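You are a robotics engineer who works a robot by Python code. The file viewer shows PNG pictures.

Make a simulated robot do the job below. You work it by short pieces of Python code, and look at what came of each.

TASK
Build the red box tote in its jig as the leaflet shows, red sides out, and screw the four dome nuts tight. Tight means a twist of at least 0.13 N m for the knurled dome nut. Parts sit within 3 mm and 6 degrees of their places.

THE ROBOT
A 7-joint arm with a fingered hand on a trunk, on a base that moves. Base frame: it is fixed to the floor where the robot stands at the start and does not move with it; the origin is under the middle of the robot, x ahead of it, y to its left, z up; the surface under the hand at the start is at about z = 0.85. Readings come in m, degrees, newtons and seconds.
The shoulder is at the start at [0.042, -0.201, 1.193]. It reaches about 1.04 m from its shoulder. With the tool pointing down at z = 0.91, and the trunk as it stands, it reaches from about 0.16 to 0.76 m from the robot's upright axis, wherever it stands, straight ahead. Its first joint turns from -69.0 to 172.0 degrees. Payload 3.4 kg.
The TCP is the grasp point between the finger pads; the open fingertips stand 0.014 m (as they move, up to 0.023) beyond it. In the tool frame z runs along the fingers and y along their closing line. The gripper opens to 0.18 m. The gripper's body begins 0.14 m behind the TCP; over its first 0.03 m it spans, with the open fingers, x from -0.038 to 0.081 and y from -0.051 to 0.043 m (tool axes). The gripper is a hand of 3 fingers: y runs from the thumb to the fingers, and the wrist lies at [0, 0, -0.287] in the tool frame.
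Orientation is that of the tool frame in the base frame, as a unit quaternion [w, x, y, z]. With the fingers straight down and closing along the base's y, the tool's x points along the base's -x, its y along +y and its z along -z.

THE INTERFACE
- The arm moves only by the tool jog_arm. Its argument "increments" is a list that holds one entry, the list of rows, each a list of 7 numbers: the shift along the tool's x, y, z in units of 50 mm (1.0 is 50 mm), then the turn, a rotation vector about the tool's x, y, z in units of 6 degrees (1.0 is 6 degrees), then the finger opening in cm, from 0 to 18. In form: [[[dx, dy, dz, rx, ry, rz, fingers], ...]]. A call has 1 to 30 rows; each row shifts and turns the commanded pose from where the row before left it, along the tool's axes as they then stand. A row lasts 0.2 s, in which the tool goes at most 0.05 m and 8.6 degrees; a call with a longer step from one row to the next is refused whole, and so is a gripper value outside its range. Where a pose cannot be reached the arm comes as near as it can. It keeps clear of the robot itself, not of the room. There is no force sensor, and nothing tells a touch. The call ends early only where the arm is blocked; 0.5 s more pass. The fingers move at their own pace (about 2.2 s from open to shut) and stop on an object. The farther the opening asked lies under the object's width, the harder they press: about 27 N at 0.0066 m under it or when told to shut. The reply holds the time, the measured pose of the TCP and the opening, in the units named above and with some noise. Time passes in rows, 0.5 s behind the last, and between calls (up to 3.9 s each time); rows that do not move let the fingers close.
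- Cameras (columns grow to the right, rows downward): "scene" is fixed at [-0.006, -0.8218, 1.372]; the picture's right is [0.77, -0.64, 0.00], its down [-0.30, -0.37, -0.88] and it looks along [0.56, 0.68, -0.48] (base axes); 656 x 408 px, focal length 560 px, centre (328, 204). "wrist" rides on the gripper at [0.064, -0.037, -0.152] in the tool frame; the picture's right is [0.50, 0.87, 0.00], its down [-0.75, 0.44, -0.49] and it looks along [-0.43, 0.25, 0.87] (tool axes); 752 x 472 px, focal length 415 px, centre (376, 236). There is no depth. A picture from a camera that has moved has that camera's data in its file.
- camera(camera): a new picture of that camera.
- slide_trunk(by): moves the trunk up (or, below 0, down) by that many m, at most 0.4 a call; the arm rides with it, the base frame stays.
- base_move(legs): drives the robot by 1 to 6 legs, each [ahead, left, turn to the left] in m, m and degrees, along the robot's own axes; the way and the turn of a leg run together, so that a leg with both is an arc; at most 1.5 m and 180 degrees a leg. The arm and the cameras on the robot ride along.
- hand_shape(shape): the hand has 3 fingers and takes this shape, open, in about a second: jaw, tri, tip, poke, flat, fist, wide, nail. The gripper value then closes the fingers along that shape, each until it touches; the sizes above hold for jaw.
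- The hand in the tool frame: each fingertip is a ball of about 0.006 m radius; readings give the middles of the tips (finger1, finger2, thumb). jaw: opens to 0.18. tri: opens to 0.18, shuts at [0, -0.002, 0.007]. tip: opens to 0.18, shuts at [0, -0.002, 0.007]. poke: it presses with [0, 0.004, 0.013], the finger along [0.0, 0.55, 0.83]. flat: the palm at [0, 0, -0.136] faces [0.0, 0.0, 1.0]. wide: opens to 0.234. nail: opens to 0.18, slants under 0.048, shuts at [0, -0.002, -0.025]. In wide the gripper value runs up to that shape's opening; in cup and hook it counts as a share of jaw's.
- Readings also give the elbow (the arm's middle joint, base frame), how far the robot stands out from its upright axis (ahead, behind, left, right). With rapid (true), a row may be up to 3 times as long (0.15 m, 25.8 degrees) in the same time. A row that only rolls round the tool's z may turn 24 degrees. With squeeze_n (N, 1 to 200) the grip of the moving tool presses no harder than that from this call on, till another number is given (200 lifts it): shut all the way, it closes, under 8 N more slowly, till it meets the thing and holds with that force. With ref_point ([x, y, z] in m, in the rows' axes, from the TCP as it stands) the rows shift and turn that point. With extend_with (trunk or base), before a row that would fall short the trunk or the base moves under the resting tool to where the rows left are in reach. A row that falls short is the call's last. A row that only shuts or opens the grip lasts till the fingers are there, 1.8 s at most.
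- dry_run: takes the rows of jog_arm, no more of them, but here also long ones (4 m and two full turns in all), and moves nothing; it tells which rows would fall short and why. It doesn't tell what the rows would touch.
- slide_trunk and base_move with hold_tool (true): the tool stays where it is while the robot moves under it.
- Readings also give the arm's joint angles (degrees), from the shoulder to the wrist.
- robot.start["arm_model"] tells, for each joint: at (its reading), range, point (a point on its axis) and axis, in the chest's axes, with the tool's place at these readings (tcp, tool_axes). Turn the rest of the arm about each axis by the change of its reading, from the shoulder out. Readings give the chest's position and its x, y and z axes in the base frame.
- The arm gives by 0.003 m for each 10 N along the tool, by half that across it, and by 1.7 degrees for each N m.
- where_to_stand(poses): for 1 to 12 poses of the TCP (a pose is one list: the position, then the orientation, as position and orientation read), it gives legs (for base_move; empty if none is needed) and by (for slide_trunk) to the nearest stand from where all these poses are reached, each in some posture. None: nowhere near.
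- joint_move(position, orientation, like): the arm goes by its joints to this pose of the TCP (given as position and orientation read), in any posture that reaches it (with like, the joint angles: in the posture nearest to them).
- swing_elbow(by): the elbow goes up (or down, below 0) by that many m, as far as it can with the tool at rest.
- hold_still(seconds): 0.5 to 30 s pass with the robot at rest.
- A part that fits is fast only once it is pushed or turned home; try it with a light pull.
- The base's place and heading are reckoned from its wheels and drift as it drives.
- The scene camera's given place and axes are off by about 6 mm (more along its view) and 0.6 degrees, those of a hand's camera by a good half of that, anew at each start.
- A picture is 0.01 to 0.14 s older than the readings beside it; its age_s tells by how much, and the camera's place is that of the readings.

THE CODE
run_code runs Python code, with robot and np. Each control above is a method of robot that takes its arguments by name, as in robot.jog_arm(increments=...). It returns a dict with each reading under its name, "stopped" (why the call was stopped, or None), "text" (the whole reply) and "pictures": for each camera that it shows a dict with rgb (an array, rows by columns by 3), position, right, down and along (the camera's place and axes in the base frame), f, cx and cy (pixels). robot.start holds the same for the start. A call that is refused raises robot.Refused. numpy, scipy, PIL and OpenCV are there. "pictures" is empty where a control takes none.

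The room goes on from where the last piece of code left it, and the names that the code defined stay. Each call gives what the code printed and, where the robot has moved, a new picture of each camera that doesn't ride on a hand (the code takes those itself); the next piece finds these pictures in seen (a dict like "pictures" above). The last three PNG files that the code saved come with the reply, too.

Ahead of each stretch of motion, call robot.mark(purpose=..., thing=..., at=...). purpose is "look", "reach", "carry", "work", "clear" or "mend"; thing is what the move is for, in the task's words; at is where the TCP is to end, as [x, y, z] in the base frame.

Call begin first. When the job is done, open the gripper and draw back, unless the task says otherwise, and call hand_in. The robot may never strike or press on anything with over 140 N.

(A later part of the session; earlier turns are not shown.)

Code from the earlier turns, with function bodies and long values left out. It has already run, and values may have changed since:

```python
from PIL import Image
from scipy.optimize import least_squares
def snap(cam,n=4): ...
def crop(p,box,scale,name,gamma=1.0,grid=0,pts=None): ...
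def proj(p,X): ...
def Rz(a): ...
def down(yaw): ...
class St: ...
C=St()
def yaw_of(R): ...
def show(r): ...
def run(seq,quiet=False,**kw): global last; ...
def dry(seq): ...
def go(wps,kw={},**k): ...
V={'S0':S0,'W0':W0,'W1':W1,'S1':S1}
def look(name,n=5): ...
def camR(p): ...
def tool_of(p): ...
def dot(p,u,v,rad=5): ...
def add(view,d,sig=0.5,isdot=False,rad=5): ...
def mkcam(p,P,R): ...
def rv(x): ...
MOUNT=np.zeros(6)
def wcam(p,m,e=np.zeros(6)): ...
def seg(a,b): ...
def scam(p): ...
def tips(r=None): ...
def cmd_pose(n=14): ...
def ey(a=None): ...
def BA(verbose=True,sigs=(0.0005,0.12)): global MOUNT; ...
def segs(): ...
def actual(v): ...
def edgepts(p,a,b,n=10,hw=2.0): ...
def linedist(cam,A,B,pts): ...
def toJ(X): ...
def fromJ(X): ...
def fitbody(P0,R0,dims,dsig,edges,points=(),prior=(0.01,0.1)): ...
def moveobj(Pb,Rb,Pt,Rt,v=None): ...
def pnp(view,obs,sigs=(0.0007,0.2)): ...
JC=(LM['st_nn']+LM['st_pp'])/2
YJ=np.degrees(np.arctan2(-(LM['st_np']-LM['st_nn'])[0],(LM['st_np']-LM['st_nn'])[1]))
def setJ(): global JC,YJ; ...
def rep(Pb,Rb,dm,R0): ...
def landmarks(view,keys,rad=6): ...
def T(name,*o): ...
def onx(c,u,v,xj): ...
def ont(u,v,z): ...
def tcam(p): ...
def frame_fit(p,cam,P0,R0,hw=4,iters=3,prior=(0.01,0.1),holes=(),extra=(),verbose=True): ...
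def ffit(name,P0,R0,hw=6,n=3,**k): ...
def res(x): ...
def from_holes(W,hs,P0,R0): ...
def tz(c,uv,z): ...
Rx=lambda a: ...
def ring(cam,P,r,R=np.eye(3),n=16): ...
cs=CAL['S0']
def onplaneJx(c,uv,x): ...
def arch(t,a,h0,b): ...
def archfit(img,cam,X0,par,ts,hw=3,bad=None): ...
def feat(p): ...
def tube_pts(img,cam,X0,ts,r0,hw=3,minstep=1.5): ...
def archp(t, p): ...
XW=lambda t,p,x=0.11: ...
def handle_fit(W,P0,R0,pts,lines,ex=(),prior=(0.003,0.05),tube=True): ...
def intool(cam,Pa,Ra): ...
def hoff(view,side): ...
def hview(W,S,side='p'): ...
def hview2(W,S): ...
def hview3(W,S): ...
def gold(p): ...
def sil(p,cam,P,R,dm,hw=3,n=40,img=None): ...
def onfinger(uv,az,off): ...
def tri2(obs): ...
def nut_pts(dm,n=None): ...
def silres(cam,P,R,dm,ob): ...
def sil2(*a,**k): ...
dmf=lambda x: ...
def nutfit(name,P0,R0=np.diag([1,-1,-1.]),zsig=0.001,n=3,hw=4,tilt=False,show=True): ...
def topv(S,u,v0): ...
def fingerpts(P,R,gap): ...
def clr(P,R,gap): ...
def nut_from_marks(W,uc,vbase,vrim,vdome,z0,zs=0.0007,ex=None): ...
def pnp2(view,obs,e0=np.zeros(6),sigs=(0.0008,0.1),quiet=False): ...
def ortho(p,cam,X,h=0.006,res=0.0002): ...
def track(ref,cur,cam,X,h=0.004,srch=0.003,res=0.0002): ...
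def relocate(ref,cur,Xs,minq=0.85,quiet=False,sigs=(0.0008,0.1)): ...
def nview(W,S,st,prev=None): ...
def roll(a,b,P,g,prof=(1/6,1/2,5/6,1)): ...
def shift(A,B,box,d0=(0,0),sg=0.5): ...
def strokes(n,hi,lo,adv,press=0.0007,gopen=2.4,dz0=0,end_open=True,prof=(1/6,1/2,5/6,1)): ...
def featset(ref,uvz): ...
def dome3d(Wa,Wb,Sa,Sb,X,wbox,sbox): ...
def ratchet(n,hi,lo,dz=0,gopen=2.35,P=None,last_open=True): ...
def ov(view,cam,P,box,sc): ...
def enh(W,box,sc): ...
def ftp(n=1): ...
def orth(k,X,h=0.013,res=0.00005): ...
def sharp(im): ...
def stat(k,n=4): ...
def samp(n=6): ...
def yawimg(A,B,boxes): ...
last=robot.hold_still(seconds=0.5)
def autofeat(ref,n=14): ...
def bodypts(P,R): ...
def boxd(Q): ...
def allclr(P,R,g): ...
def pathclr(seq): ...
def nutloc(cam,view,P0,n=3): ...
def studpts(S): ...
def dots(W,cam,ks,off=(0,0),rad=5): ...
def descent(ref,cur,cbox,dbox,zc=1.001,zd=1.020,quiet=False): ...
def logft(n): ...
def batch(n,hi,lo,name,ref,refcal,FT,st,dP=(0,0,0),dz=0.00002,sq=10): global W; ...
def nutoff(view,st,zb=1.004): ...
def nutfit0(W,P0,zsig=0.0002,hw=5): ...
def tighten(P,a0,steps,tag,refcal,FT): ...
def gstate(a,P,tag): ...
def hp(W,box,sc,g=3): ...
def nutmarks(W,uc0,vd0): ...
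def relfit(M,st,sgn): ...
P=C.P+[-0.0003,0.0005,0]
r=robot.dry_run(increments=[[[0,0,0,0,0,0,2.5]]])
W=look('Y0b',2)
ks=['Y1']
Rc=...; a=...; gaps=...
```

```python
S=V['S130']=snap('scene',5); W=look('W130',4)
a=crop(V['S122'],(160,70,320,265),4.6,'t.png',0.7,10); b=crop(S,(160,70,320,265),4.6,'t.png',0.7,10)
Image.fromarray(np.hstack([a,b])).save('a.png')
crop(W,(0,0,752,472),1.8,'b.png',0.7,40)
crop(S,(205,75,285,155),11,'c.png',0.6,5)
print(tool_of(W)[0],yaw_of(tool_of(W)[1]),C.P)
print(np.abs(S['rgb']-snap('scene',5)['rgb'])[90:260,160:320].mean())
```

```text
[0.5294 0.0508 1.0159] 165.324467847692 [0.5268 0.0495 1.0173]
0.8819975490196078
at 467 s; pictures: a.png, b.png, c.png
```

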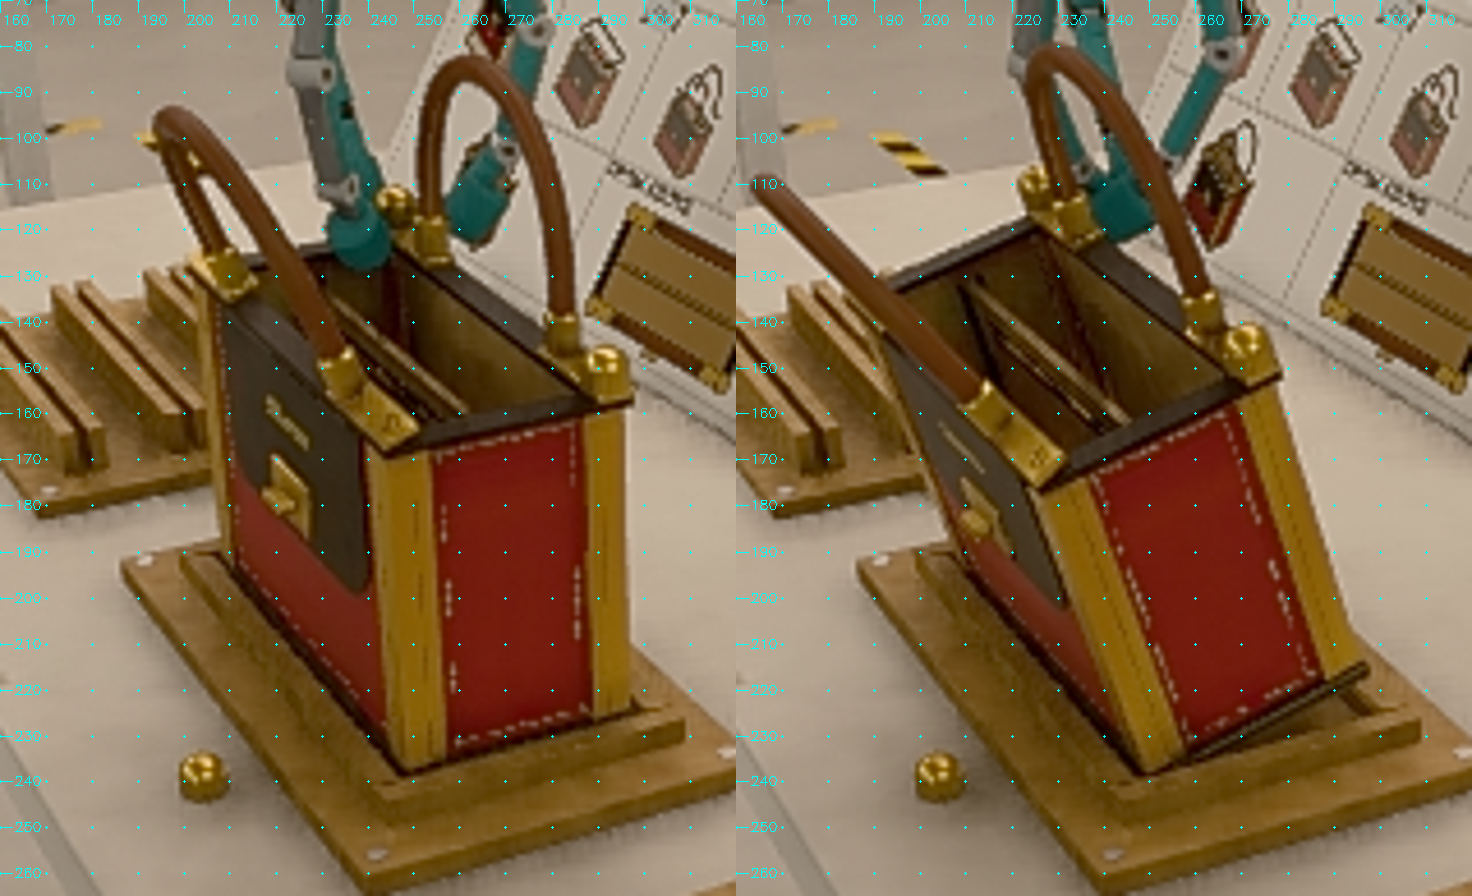

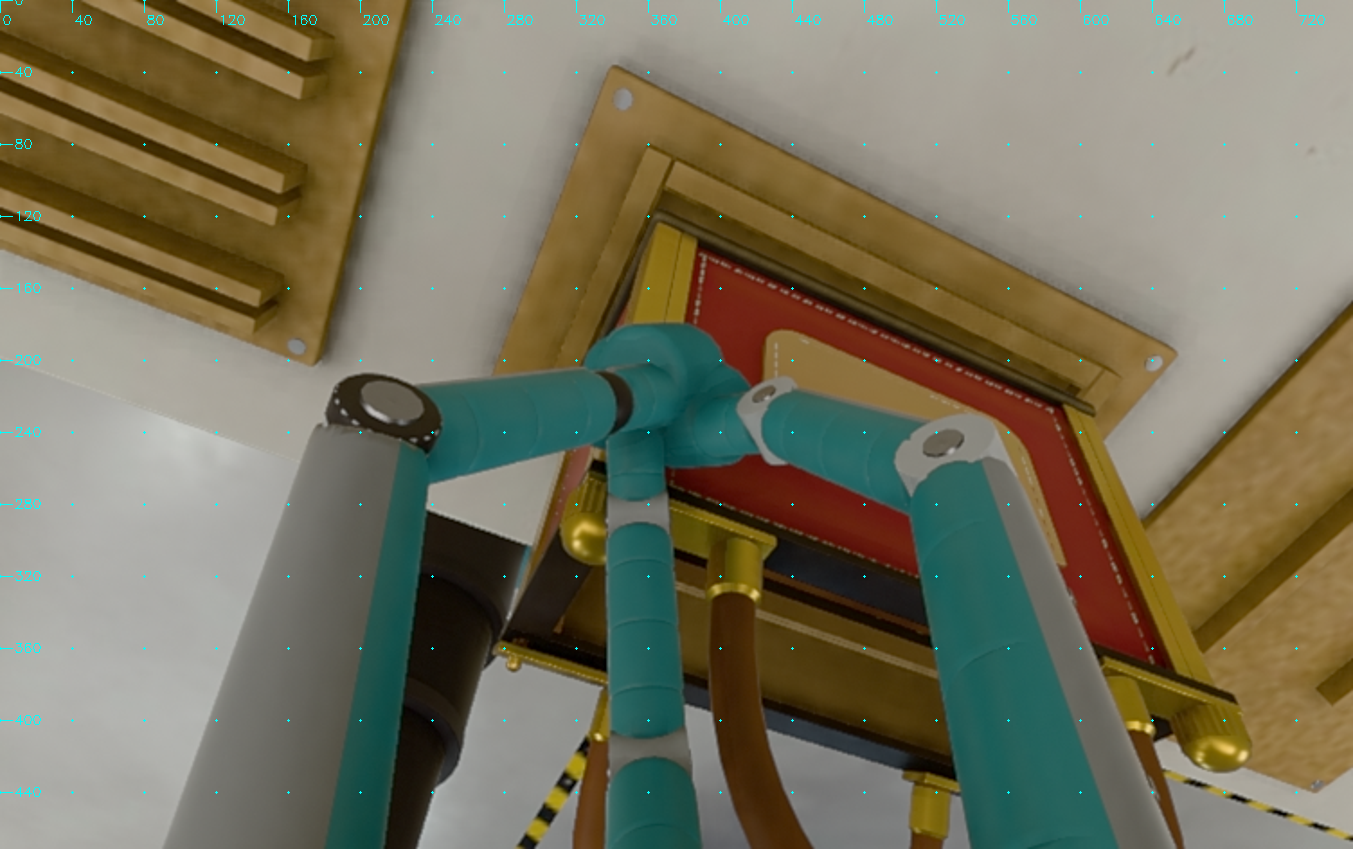

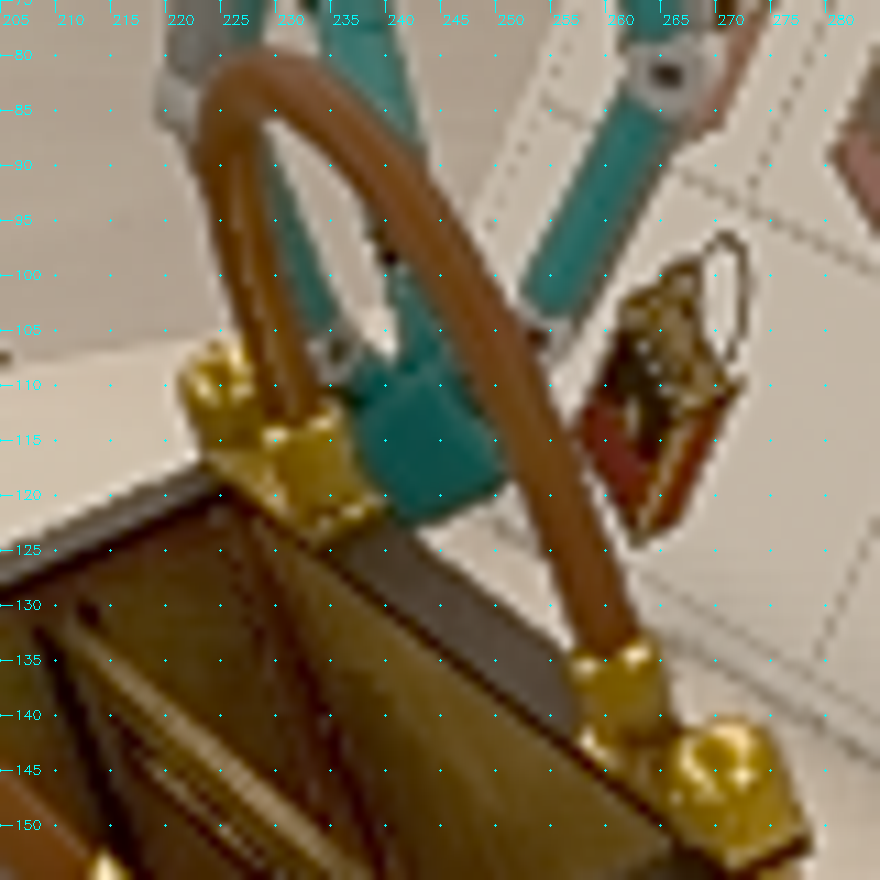

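```python
c0=wcam(W,MOUNT); obs=dots(W,c0,['jig_pn','jig_pp','rack_nn'],rad=6); cam=pnp2('W130',obs,np.zeros(6),sigs=(0.0012,0.25)); print(actual('W130')[0])
a=crop(W,(296,190,446,340),5.2,'t.png',0.65,10); b=crop(W,(580,310,730,460),5.2,'t.png',0.65,10)
c=crop(W,(335,70,410,145),10.4,'t.png',0.55,5); d=crop(W,(560,180,635,255),10.4,'t.png',0.55,5)
Image.fromarray(np.vstack([np.hstack([a,b]),np.hstack([c,d])])).save('a.png')
a=crop(S,(232,196,312,256),10,'t.png',0.55,5); b=crop(V['S122'],(232,196,312,256),10,'t.png',0.55,5)
c=crop(S,(180,165,260,225),10,'t.png',0.55,5); d=crop(S,(205,130,285,190),10,'t.png',0.55,5)
Image.fromarray(np.vstack([np.hstack([a,b]),np.hstack([c,d])])).save('b.png')
```

```text
jig_pn [641.88 202.22] [ 0.11 -2.85]
jig_pp [347.07  55.49] [-0.98 -3.04]
rack_nn [164.89 192.86] [-1.53 -2.19]
W130 e [-1.513  -0.7084 -0.2294] [-0.1392  0.1415 -0.0498] res [-0.2  0.4 -0.1 -0.6  0.4  0.4]
[0.5279 0.0501 1.0156]
at 467 s; pictures: a.png, t.png, b.png
```

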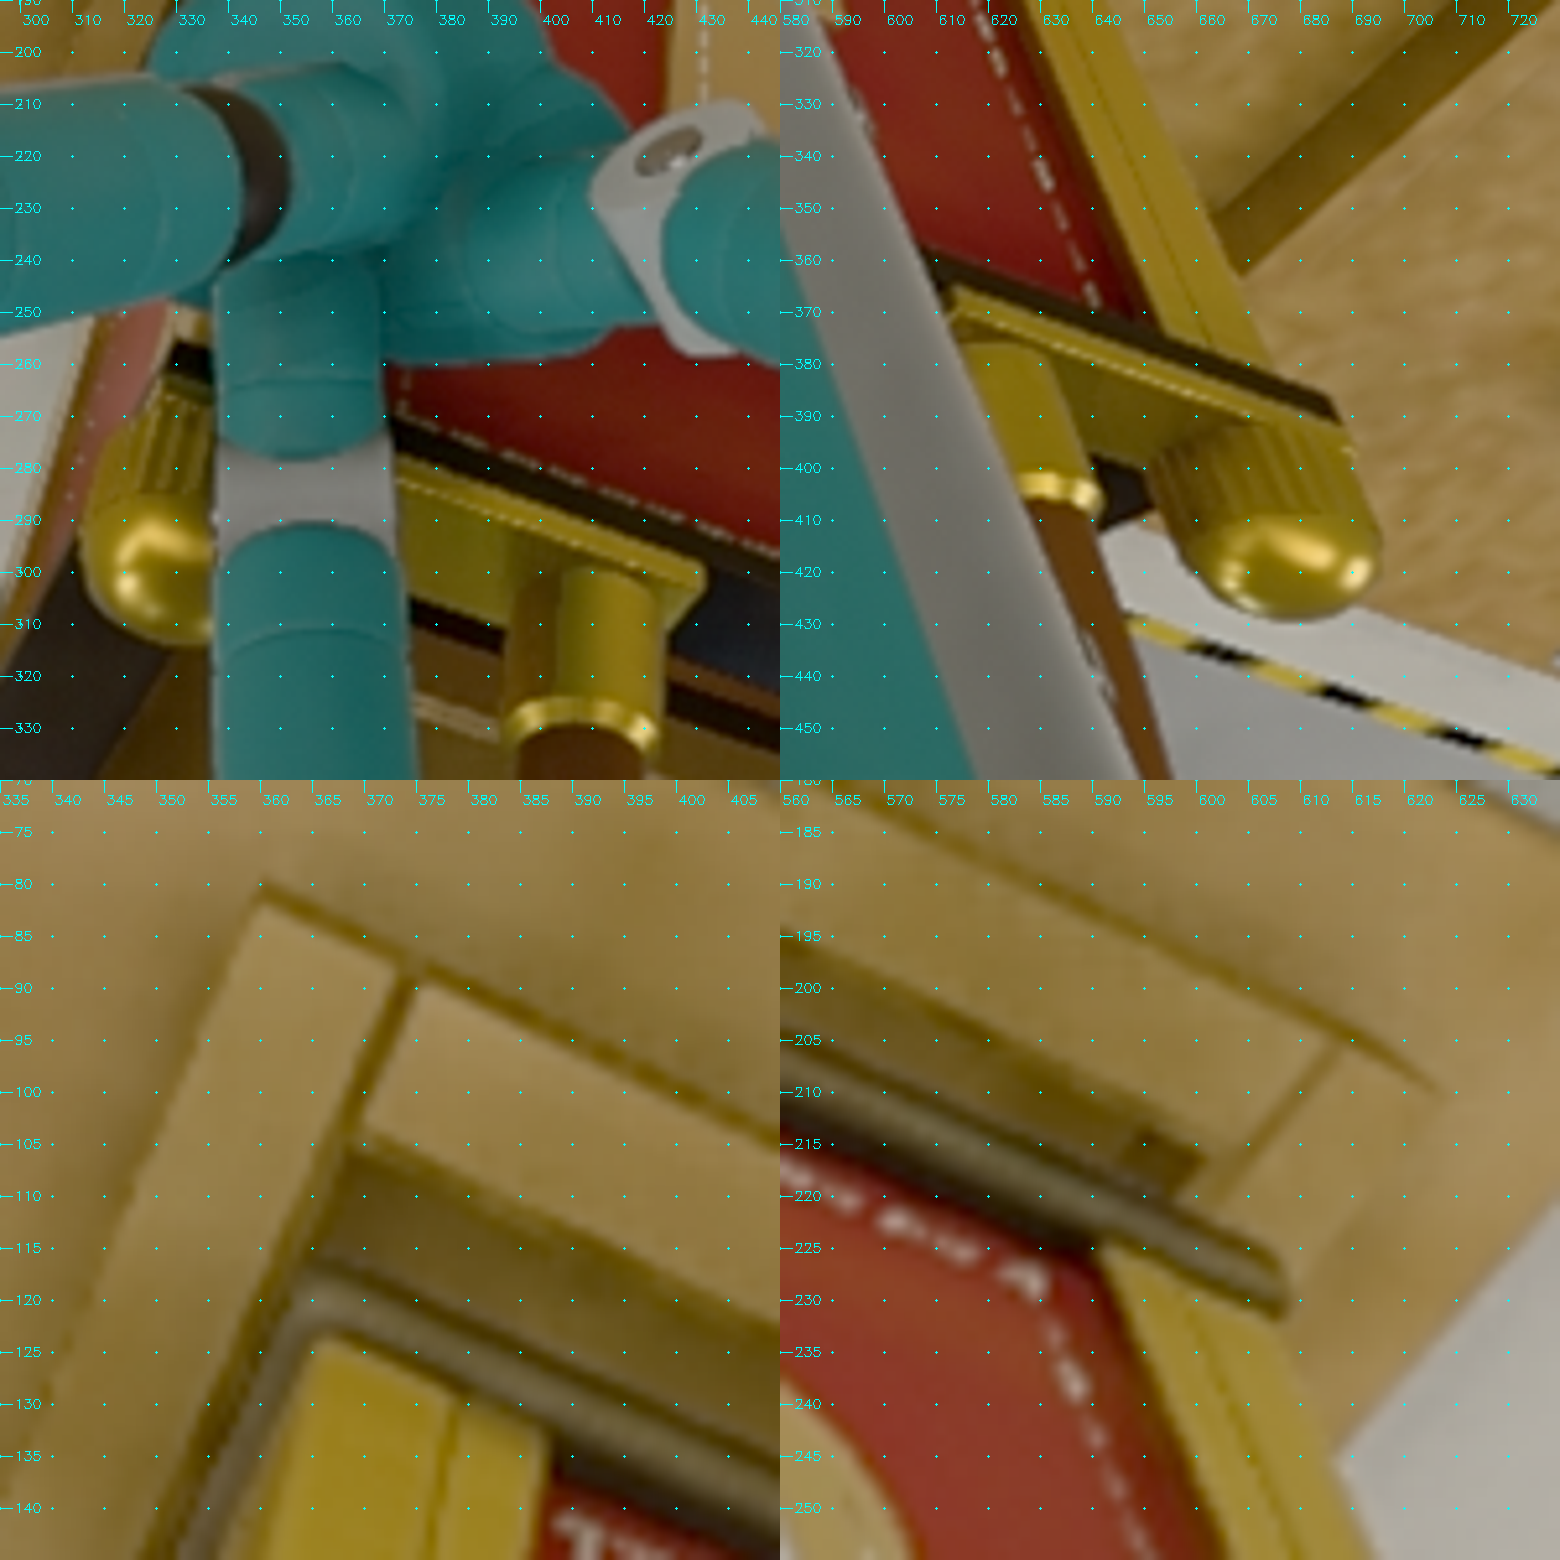

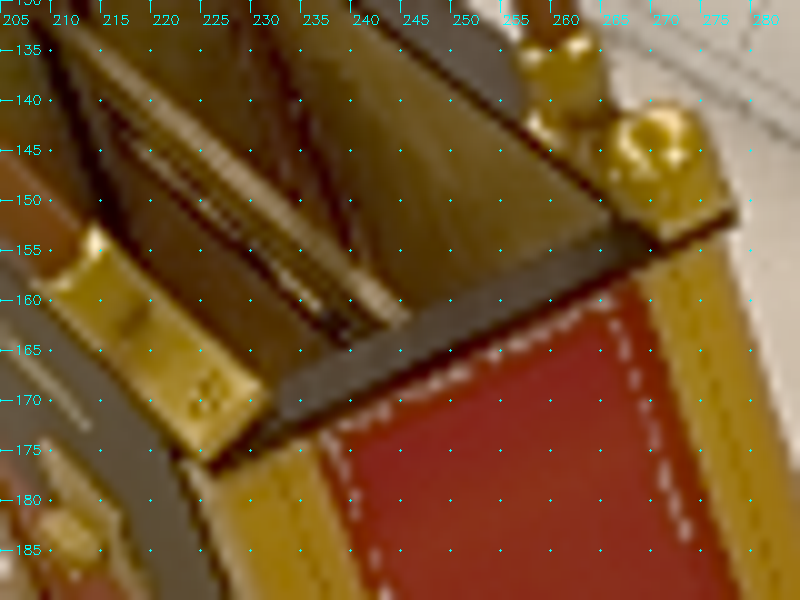

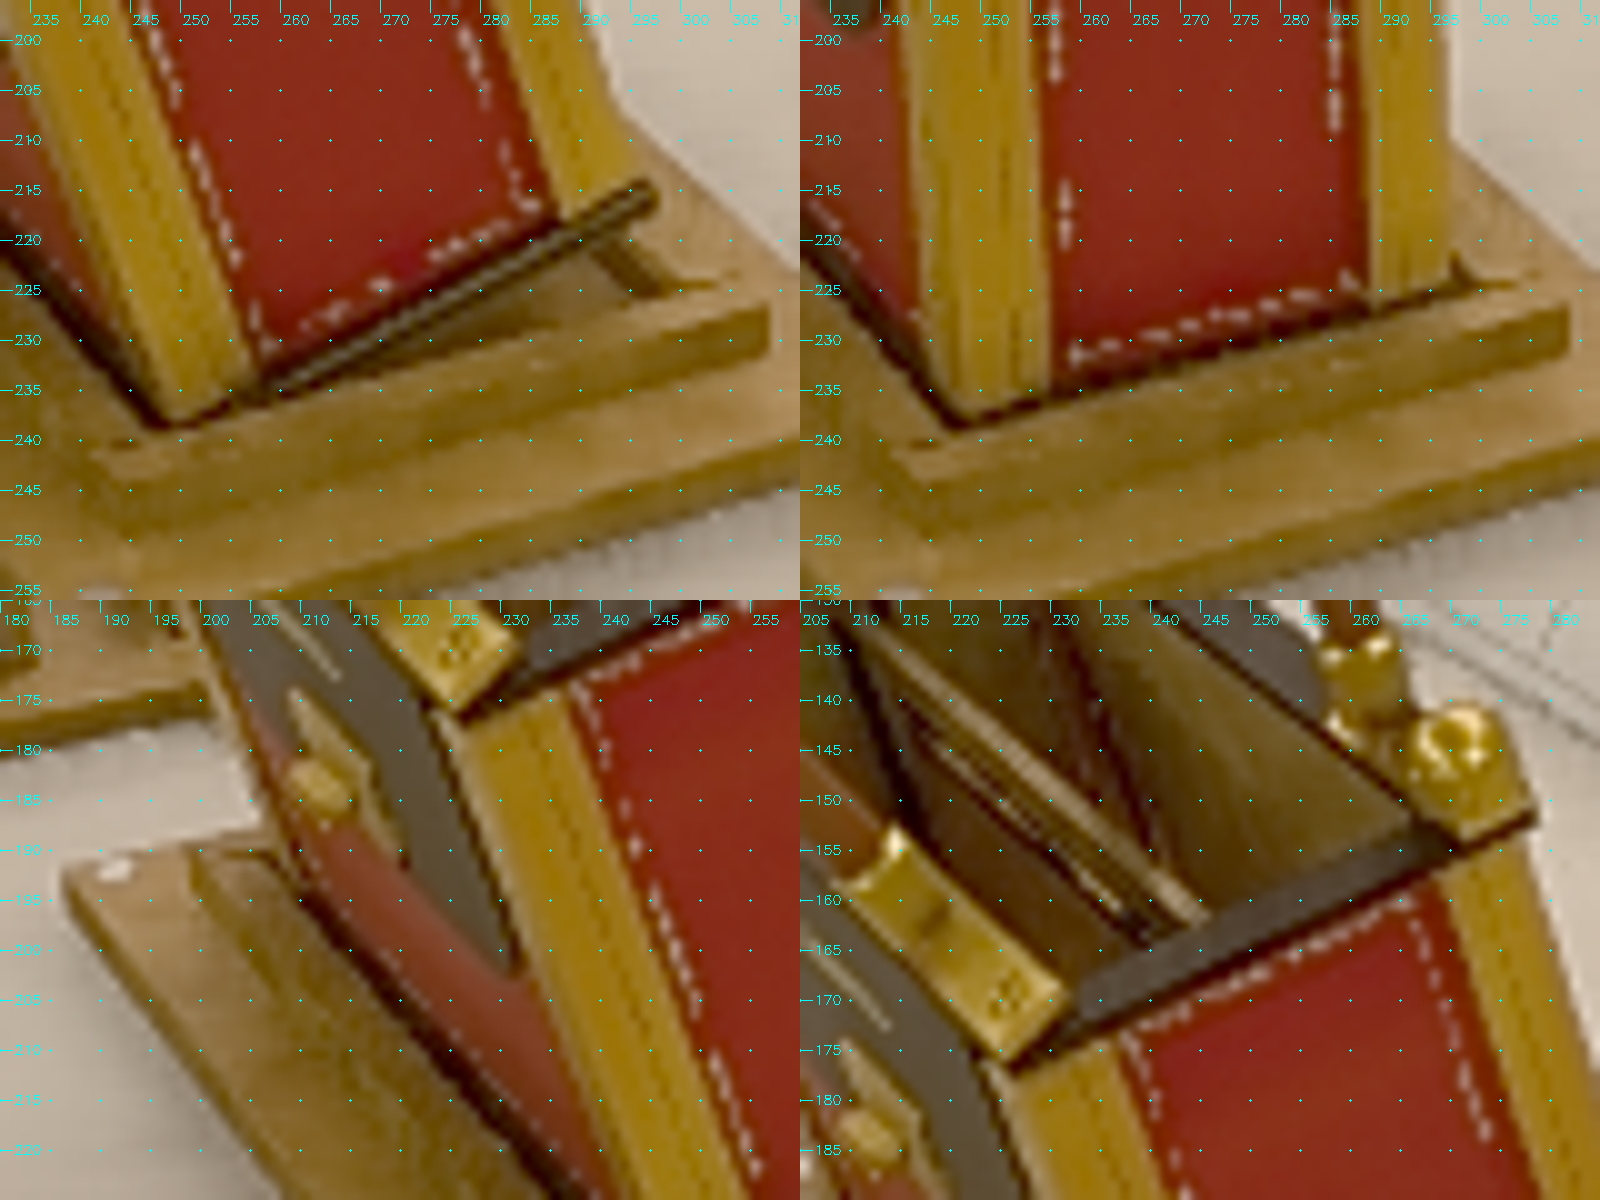

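```python
ZJ=0.861
def boxpose(x):
    R=rv(np.array([x[3],x[4],x[5]])); piv=np.array([-0.052,0,ZJ])
    return lambda q: fromJ_arr((np.atleast_2d(q)-piv)@R.T+piv+x[:3])
def fromJ_arr(Q): return Q@Rz(YJ).T+[JC[0],JC[1],0]
cpp=np.array([0.0493,0.1046,0.9985]); cpn=np.array([0.0487,-0.1044,0.9985]); cnn=np.array([-0.049,-0.1044,0.9985])
B0=boxpose(np.zeros(6))
offs={'pn':np.array([297.7,158.2])-proj(cs,B0(cpn)[0]),'nn':np.array([243.3,169.5])-proj(cs,B0(cnn)[0])}; print(offs)
def f(x):
    B=boxpose(x); bx,by=x[6],x[7]
    o=[(proj(cam,B(cpp)[0])-[328.5,255.5])/0.7,(proj(cam,B(cpn)[0])-[685.7,386.3])/0.7,(proj(cs,B(cpn)[0])+offs['pn']-[279,152.5])/0.4,(proj(cs,B(cnn)[0])+offs['nn']-[225.7,177.7])/0.4,
       (proj(cam,B([bx,by,ZJ])[0])-[364.5,116.5])/1,(proj(cam,B([bx,-by,ZJ])[0])-[607.5,225])/1,(proj(cs,B([bx,-by,ZJ])[0])+offs['pn']-[298,217.5])/0.7,
       (B([[-bx,by,ZJ],[-bx,-by,ZJ]])[:,2]-ZJ)/0.001]
    return np.concatenate(o)
s=least_squares(f,np.r_[0,0,0,0,-0.26,0,0.052,0.107],x_scale=0.001,max_nfev=30); xb=s.x
print('shift mm',(xb[:3]*1000).round(1),'rot',np.degrees(xb[3:6]).round(1),'base half',xb[6:]*1000,'res',s.fun.round(1))
print('jig inner corners',toJ(tz(cam,np.array([368.5,105]),0.871))*1000,toJ(tz(cam,np.array([601,216.]),0.871))*1000)
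B=boxpose(xb); Pa,Ra=actual('W130')
print('nut2 dome centre J',toJ(B([0.0412,0.0975,1.0125])[0])*1000,'TCP J',toJ(Pa)*1000)
print('base corners J',[(toJ(B([sx_*xb[6],sy_*xb[7],ZJ])[0])*1000).round(1) for sx_ in(1,-1) for sy_ in (1,-1)])
last=robot.hold_still(seconds=0.5); show(last); print(last['fingertips'])
ftw=np.array([toJ(Pa+Ra@np.array(t)) for t in last['fingertips']])*1000; print('tips J',ftw.round(1))
print('nut in tool',(Ra.T@(B([0.0412,0.0975,1.0125])[0]-Pa)*1000).round(1),'corner in tool',(Ra.T@(B(cpp+[0,0,0.005])[0]-Pa)*1000).round(1))
S2=snap('scene',4); print(shift(S,S2,(262,138,282,158)))
```

```text
{'pn': array([-0.5828, -0.0337]), 'nn': array([ 0.2948, -0.9762])}
shift mm [-1.8 -0.3 -2.6] rot [  0.4 -13.1   1. ] base half [ 49.7983 103.6999] res [-1.3 -0.2  3.3  1.5 -0.6  1.3 -1.4 -0.6 -0.7 -0.9 -1.7 -1.3 -0.4  2.9 -1.6 -2.5]
jig inner corners [ 49.038  104.2902 871.    ] [  48.9913 -102.0779  871.    ]
nut2 dome centre J [   0.7525   97.4612 1027.5496] TCP J [  39.4889   93.6404 1015.628 ]
base corners J [array([ 43.4, 105.1, 882. ]), array([  47.3, -102.3,  881.1]), array([-53.5, 103.4, 859.4]), array([ -49.7, -104. ,  858.5])]
t 469.8 P [0.5288 0.0507 1.0172] err mm [ 2.   1.2 -0.1] rot err [-0.14 -0.21  0.18] yaw 165.2 gap 0.0001 q [81.9, 41.0, -78.8, 97.3, -96.3, 96.3, -20.2] stopped None
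[[-0.0162, 0.0021, 0.003], [-0.0013, -0.0129, 0.0046], [-0.0011, 0.006, 0.0047]]
tips J [[  23.2   92.8 1012.6]
 [  39.2  106.6 1011. ]
 [  37.9   87.7 1010.9]]
nut in tool [-38.9  -0.6 -12. ] corner in tool [-29.7  -8.7  -5.1]
(array([-0.0043,  0.0032]), np.float64(0.9998730504365104))
at 470 s; pictures: scene
```

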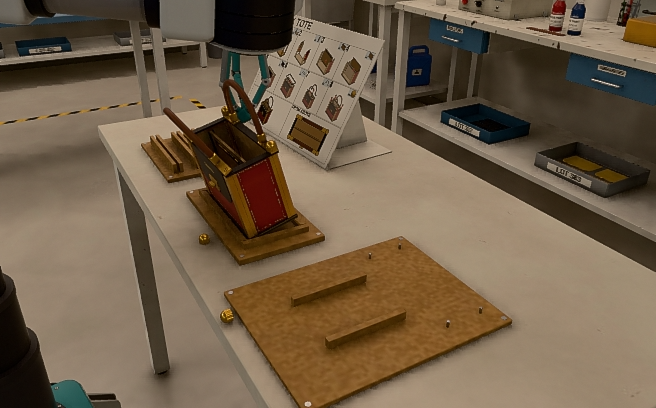

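```python
piv=fromJ_arr(np.array([[-0.051,0,ZJ]]))[0]; ax=Rz(YJ)@np.array([0,1.,0])
Pb,Rb=C.P.copy(),C.R.copy()
def swing(th): R=rv(ax*np.radians(th)); return (piv+R@(Pb-piv),R@Rb,0)
print(swing(14)[0]); robot.mark(purpose='mend',thing='box tote',at=[float(x) for x in swing(14)[0]])
dry([swing(t) for t in (3,6,9,12,15)])
run([swing(t) for t in (0.3,1,2,3,4,5,5.7,6)]); print(last['fingertips'])
S=V['S131']=snap('scene',4); W=look('W131',3)
a=crop(V['S130'],(160,70,320,265),4.6,'t.png',0.7,10); b=crop(S,(160,70,320,265),4.6,'t.png',0.7,10)
Image.fromarray(np.hstack([a,b])).save('a.png')
crop(W,(0,0,752,472),1.8,'b.png',0.7,40);
```

```text
[0.5614 0.0434 0.991 ]
5 rows: every row is in reach
fingertips at the last pose, as now bent (base frame): [[0.549, 0.046, 0.991], [0.566, 0.057, 0.984], [0.562, 0.038, 0.984]]
t 472.4 P [0.5434 0.0483 1.0066] err mm [ 1.   1.5 -0.5] rot err [ 0.08  0.07 -0.08] yaw 164.9 gap 0.0001 q [80.9, 38.4, -79.0, 87.7, -92.9, 97.9, -26.3] stopped None
[[-0.0162, 0.0021, 0.003], [-0.001, -0.0115, 0.005], [-0.0011, 0.006, 0.0047]]
at 473 s; pictures: scene, t.png, a.png, b.png
```

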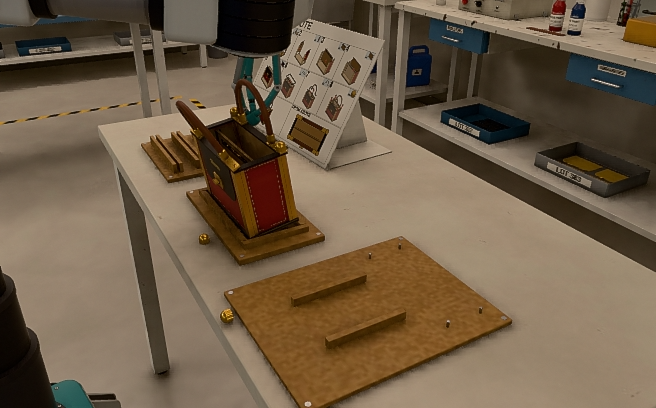

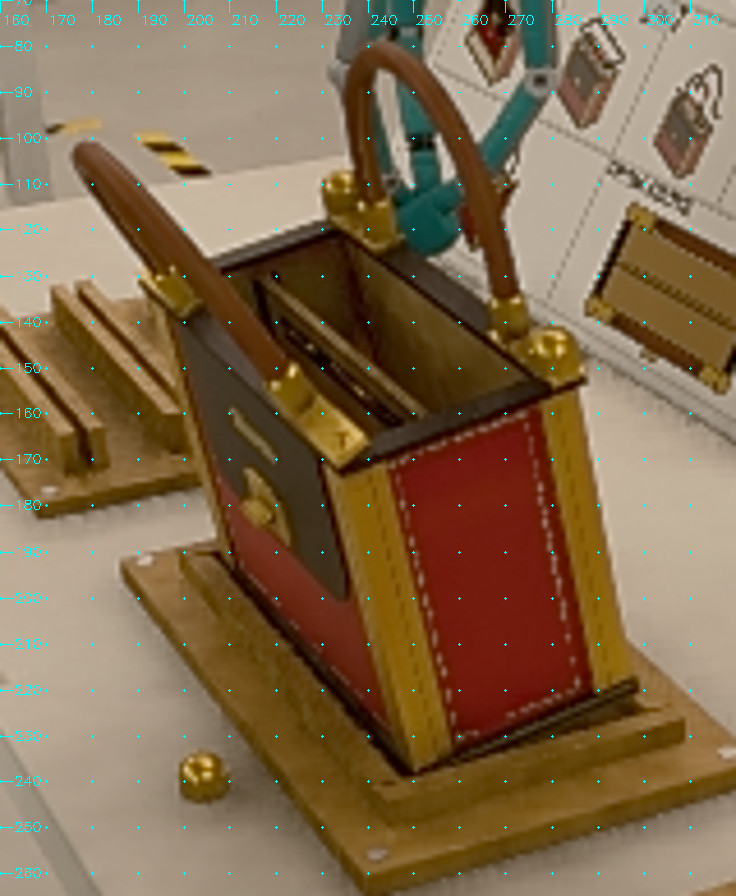

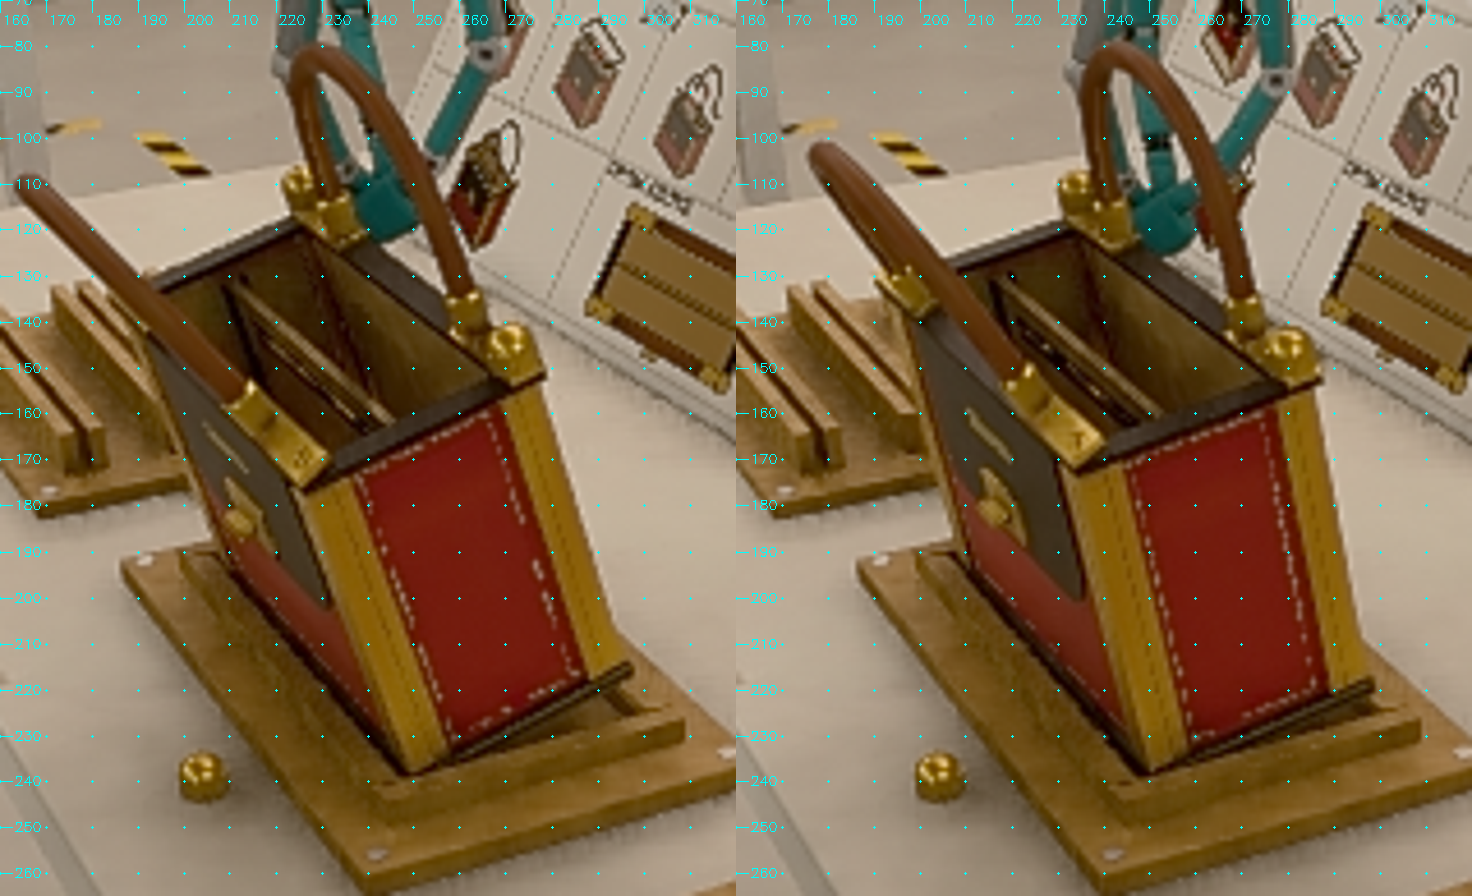

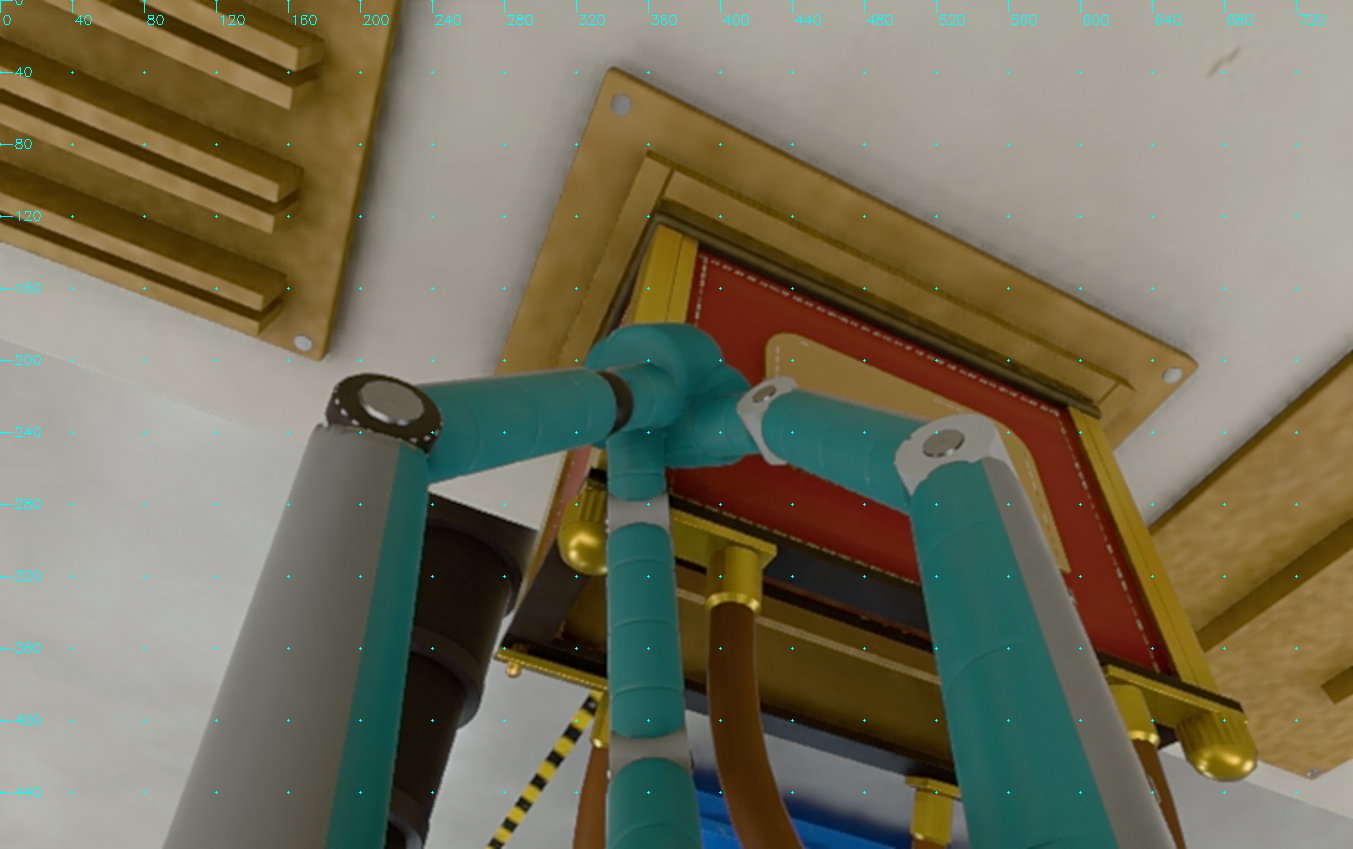

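```python
run([swing(t) for t in (6.3,7,8,9,10,11,12,13,14,15,15.7,16)]); print(last['fingertips'])
S=V['S132']=snap('scene',5); W=look('W132',4)
a=crop(V['S122'],(160,70,320,265),4.6,'t.png',0.7,10); b=crop(S,(160,70,320,265),4.6,'t.png',0.7,10)
Image.fromarray(np.hstack([a,b])).save('a.png')
crop(W,(0,0,752,472),1.8,'b.png',0.7,40)
for nm,bx in dict(post_pn_low=(284,205,302,230),nut1=(286,143,298,158),nn_low=(240,222,260,240),clasp=(216,168,230,188),np_low=(203,170,214,194)).items():
    print(nm,shift(V['S122'],S,bx))
```

```text
t 477.9 P [0.5667 0.043  0.9861] err mm [ 0.9  0.4 -0.5] rot err [-0.06 -0.34  0.15] yaw 165.3 gap 0.0001 q [79.5, 32.7, -79.8, 70.9, -88.8, 101.5, -36.7] stopped None
[[-0.0149, 0.0021, 0.0019], [-0.001, -0.0115, 0.005], [-0.0011, 0.006, 0.0047]]
post_pn_low (array([ 0.2205, -0.3791]), np.float64(0.9274991106992184))
nut1 (array([-0.6631, -0.7136]), np.float64(0.5252100646069888))
nn_low (array([ 1.2273, -0.2558]), np.float64(0.9316910901179604))
clasp (array([-2.341 ,  1.4969]), np.float64(0.8802212125002036))
np_low (array([-0.3439,  0.0755]), np.float64(0.9726932580106471))
at 479 s; pictures: scene, t.png, a.png, b.png
```

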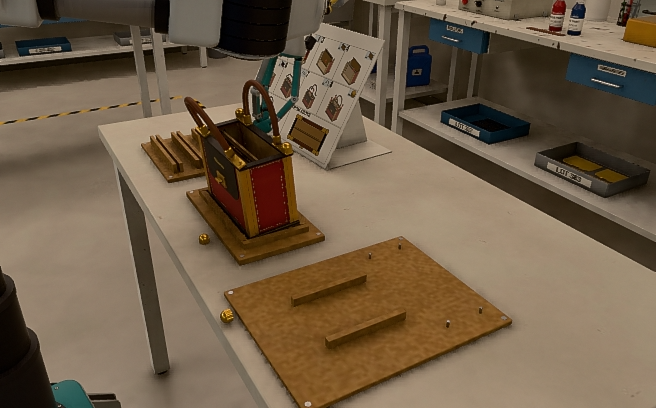

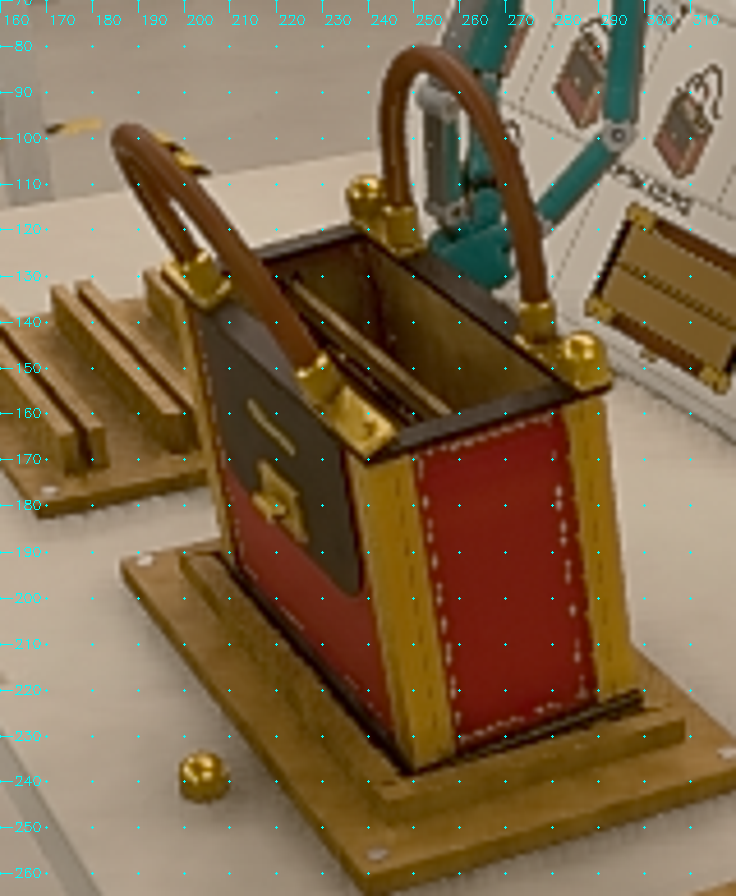

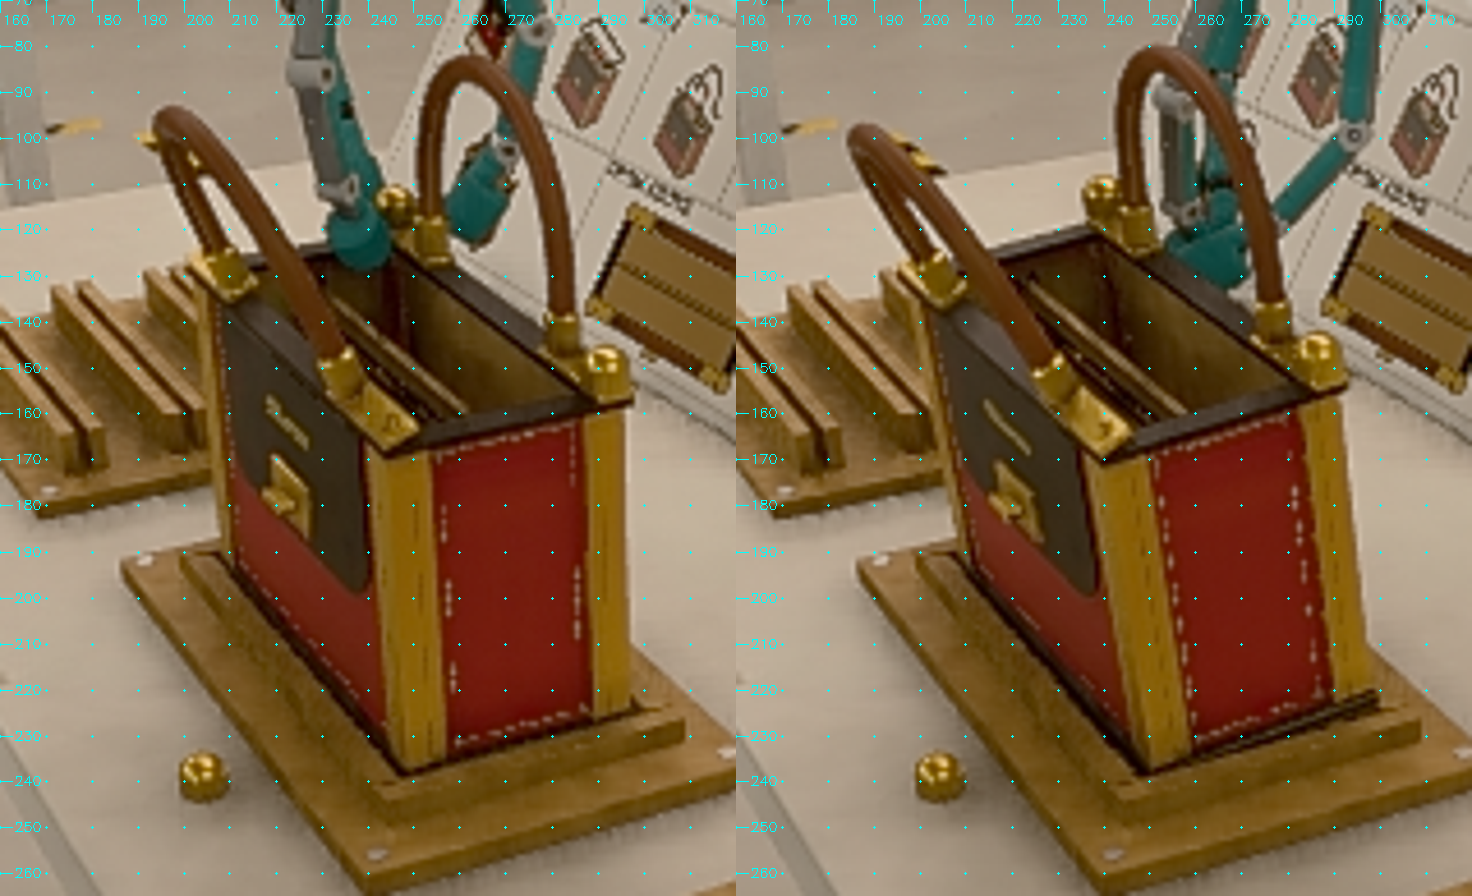

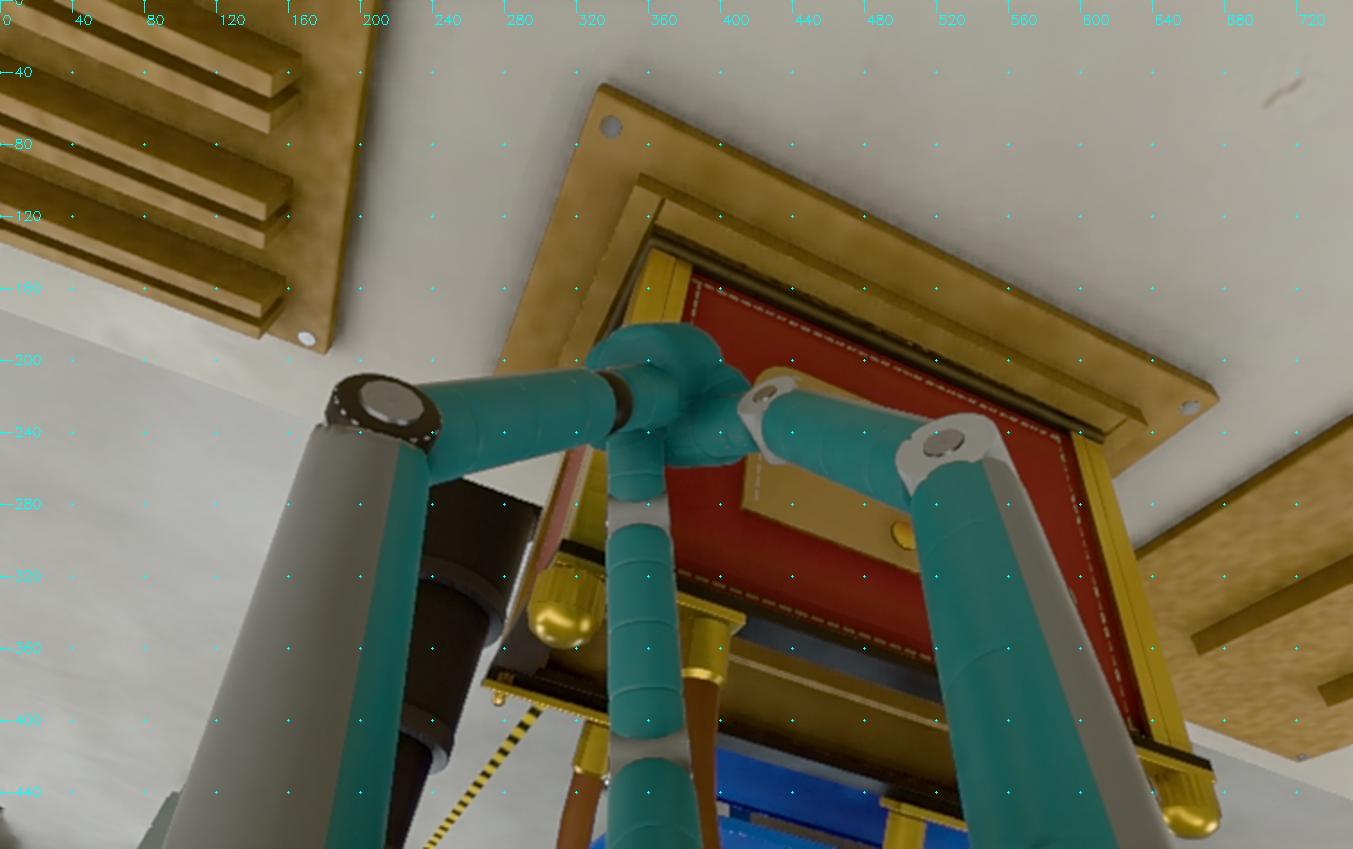

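```python
c0=wcam(W,MOUNT); obs=dots(W,c0,['jig_pn','jig_pp','rack_nn'],rad=7); cam=pnp2('W132',obs,np.zeros(6),sigs=(0.0012,0.25)); print(actual('W132')[0])
c=crop(W,(340,95,415,170),10.4,'t.png',0.55,5); d=crop(W,(565,195,640,270),10.4,'t.png',0.55,5)
a=crop(W,(280,290,355,365),10.4,'t.png',0.6,5); b=crop(W,(615,397,690,472),10.4,'t.png',0.6,5)
Image.fromarray(np.vstack([np.hstack([a,b]),np.hstack([c,d])])).save('a.png')
a=crop(S,(232,196,312,256),10,'t.png',0.55,5); b=crop(V['S122'],(232,196,312,256),10,'t.png',0.55,5)
Image.fromarray(np.hstack([a,b])).save('b.png')
```

```text
jig_pn [663.36 228.79] [1.41 1.06]
jig_pp [340.56  71.57] [-1.6  -1.51]
rack_nn [169.95 189.91] [-3.39  0.22]
W132 e [-1.9661 -0.8258 -2.7052] [-0.0215 -0.1372  0.1129] res [ 0.  -0.3 -0.   0.6  0.1 -0.4]
[0.5663 0.0435 0.9831]
at 479 s; pictures: a.png, t.png, b.png
```

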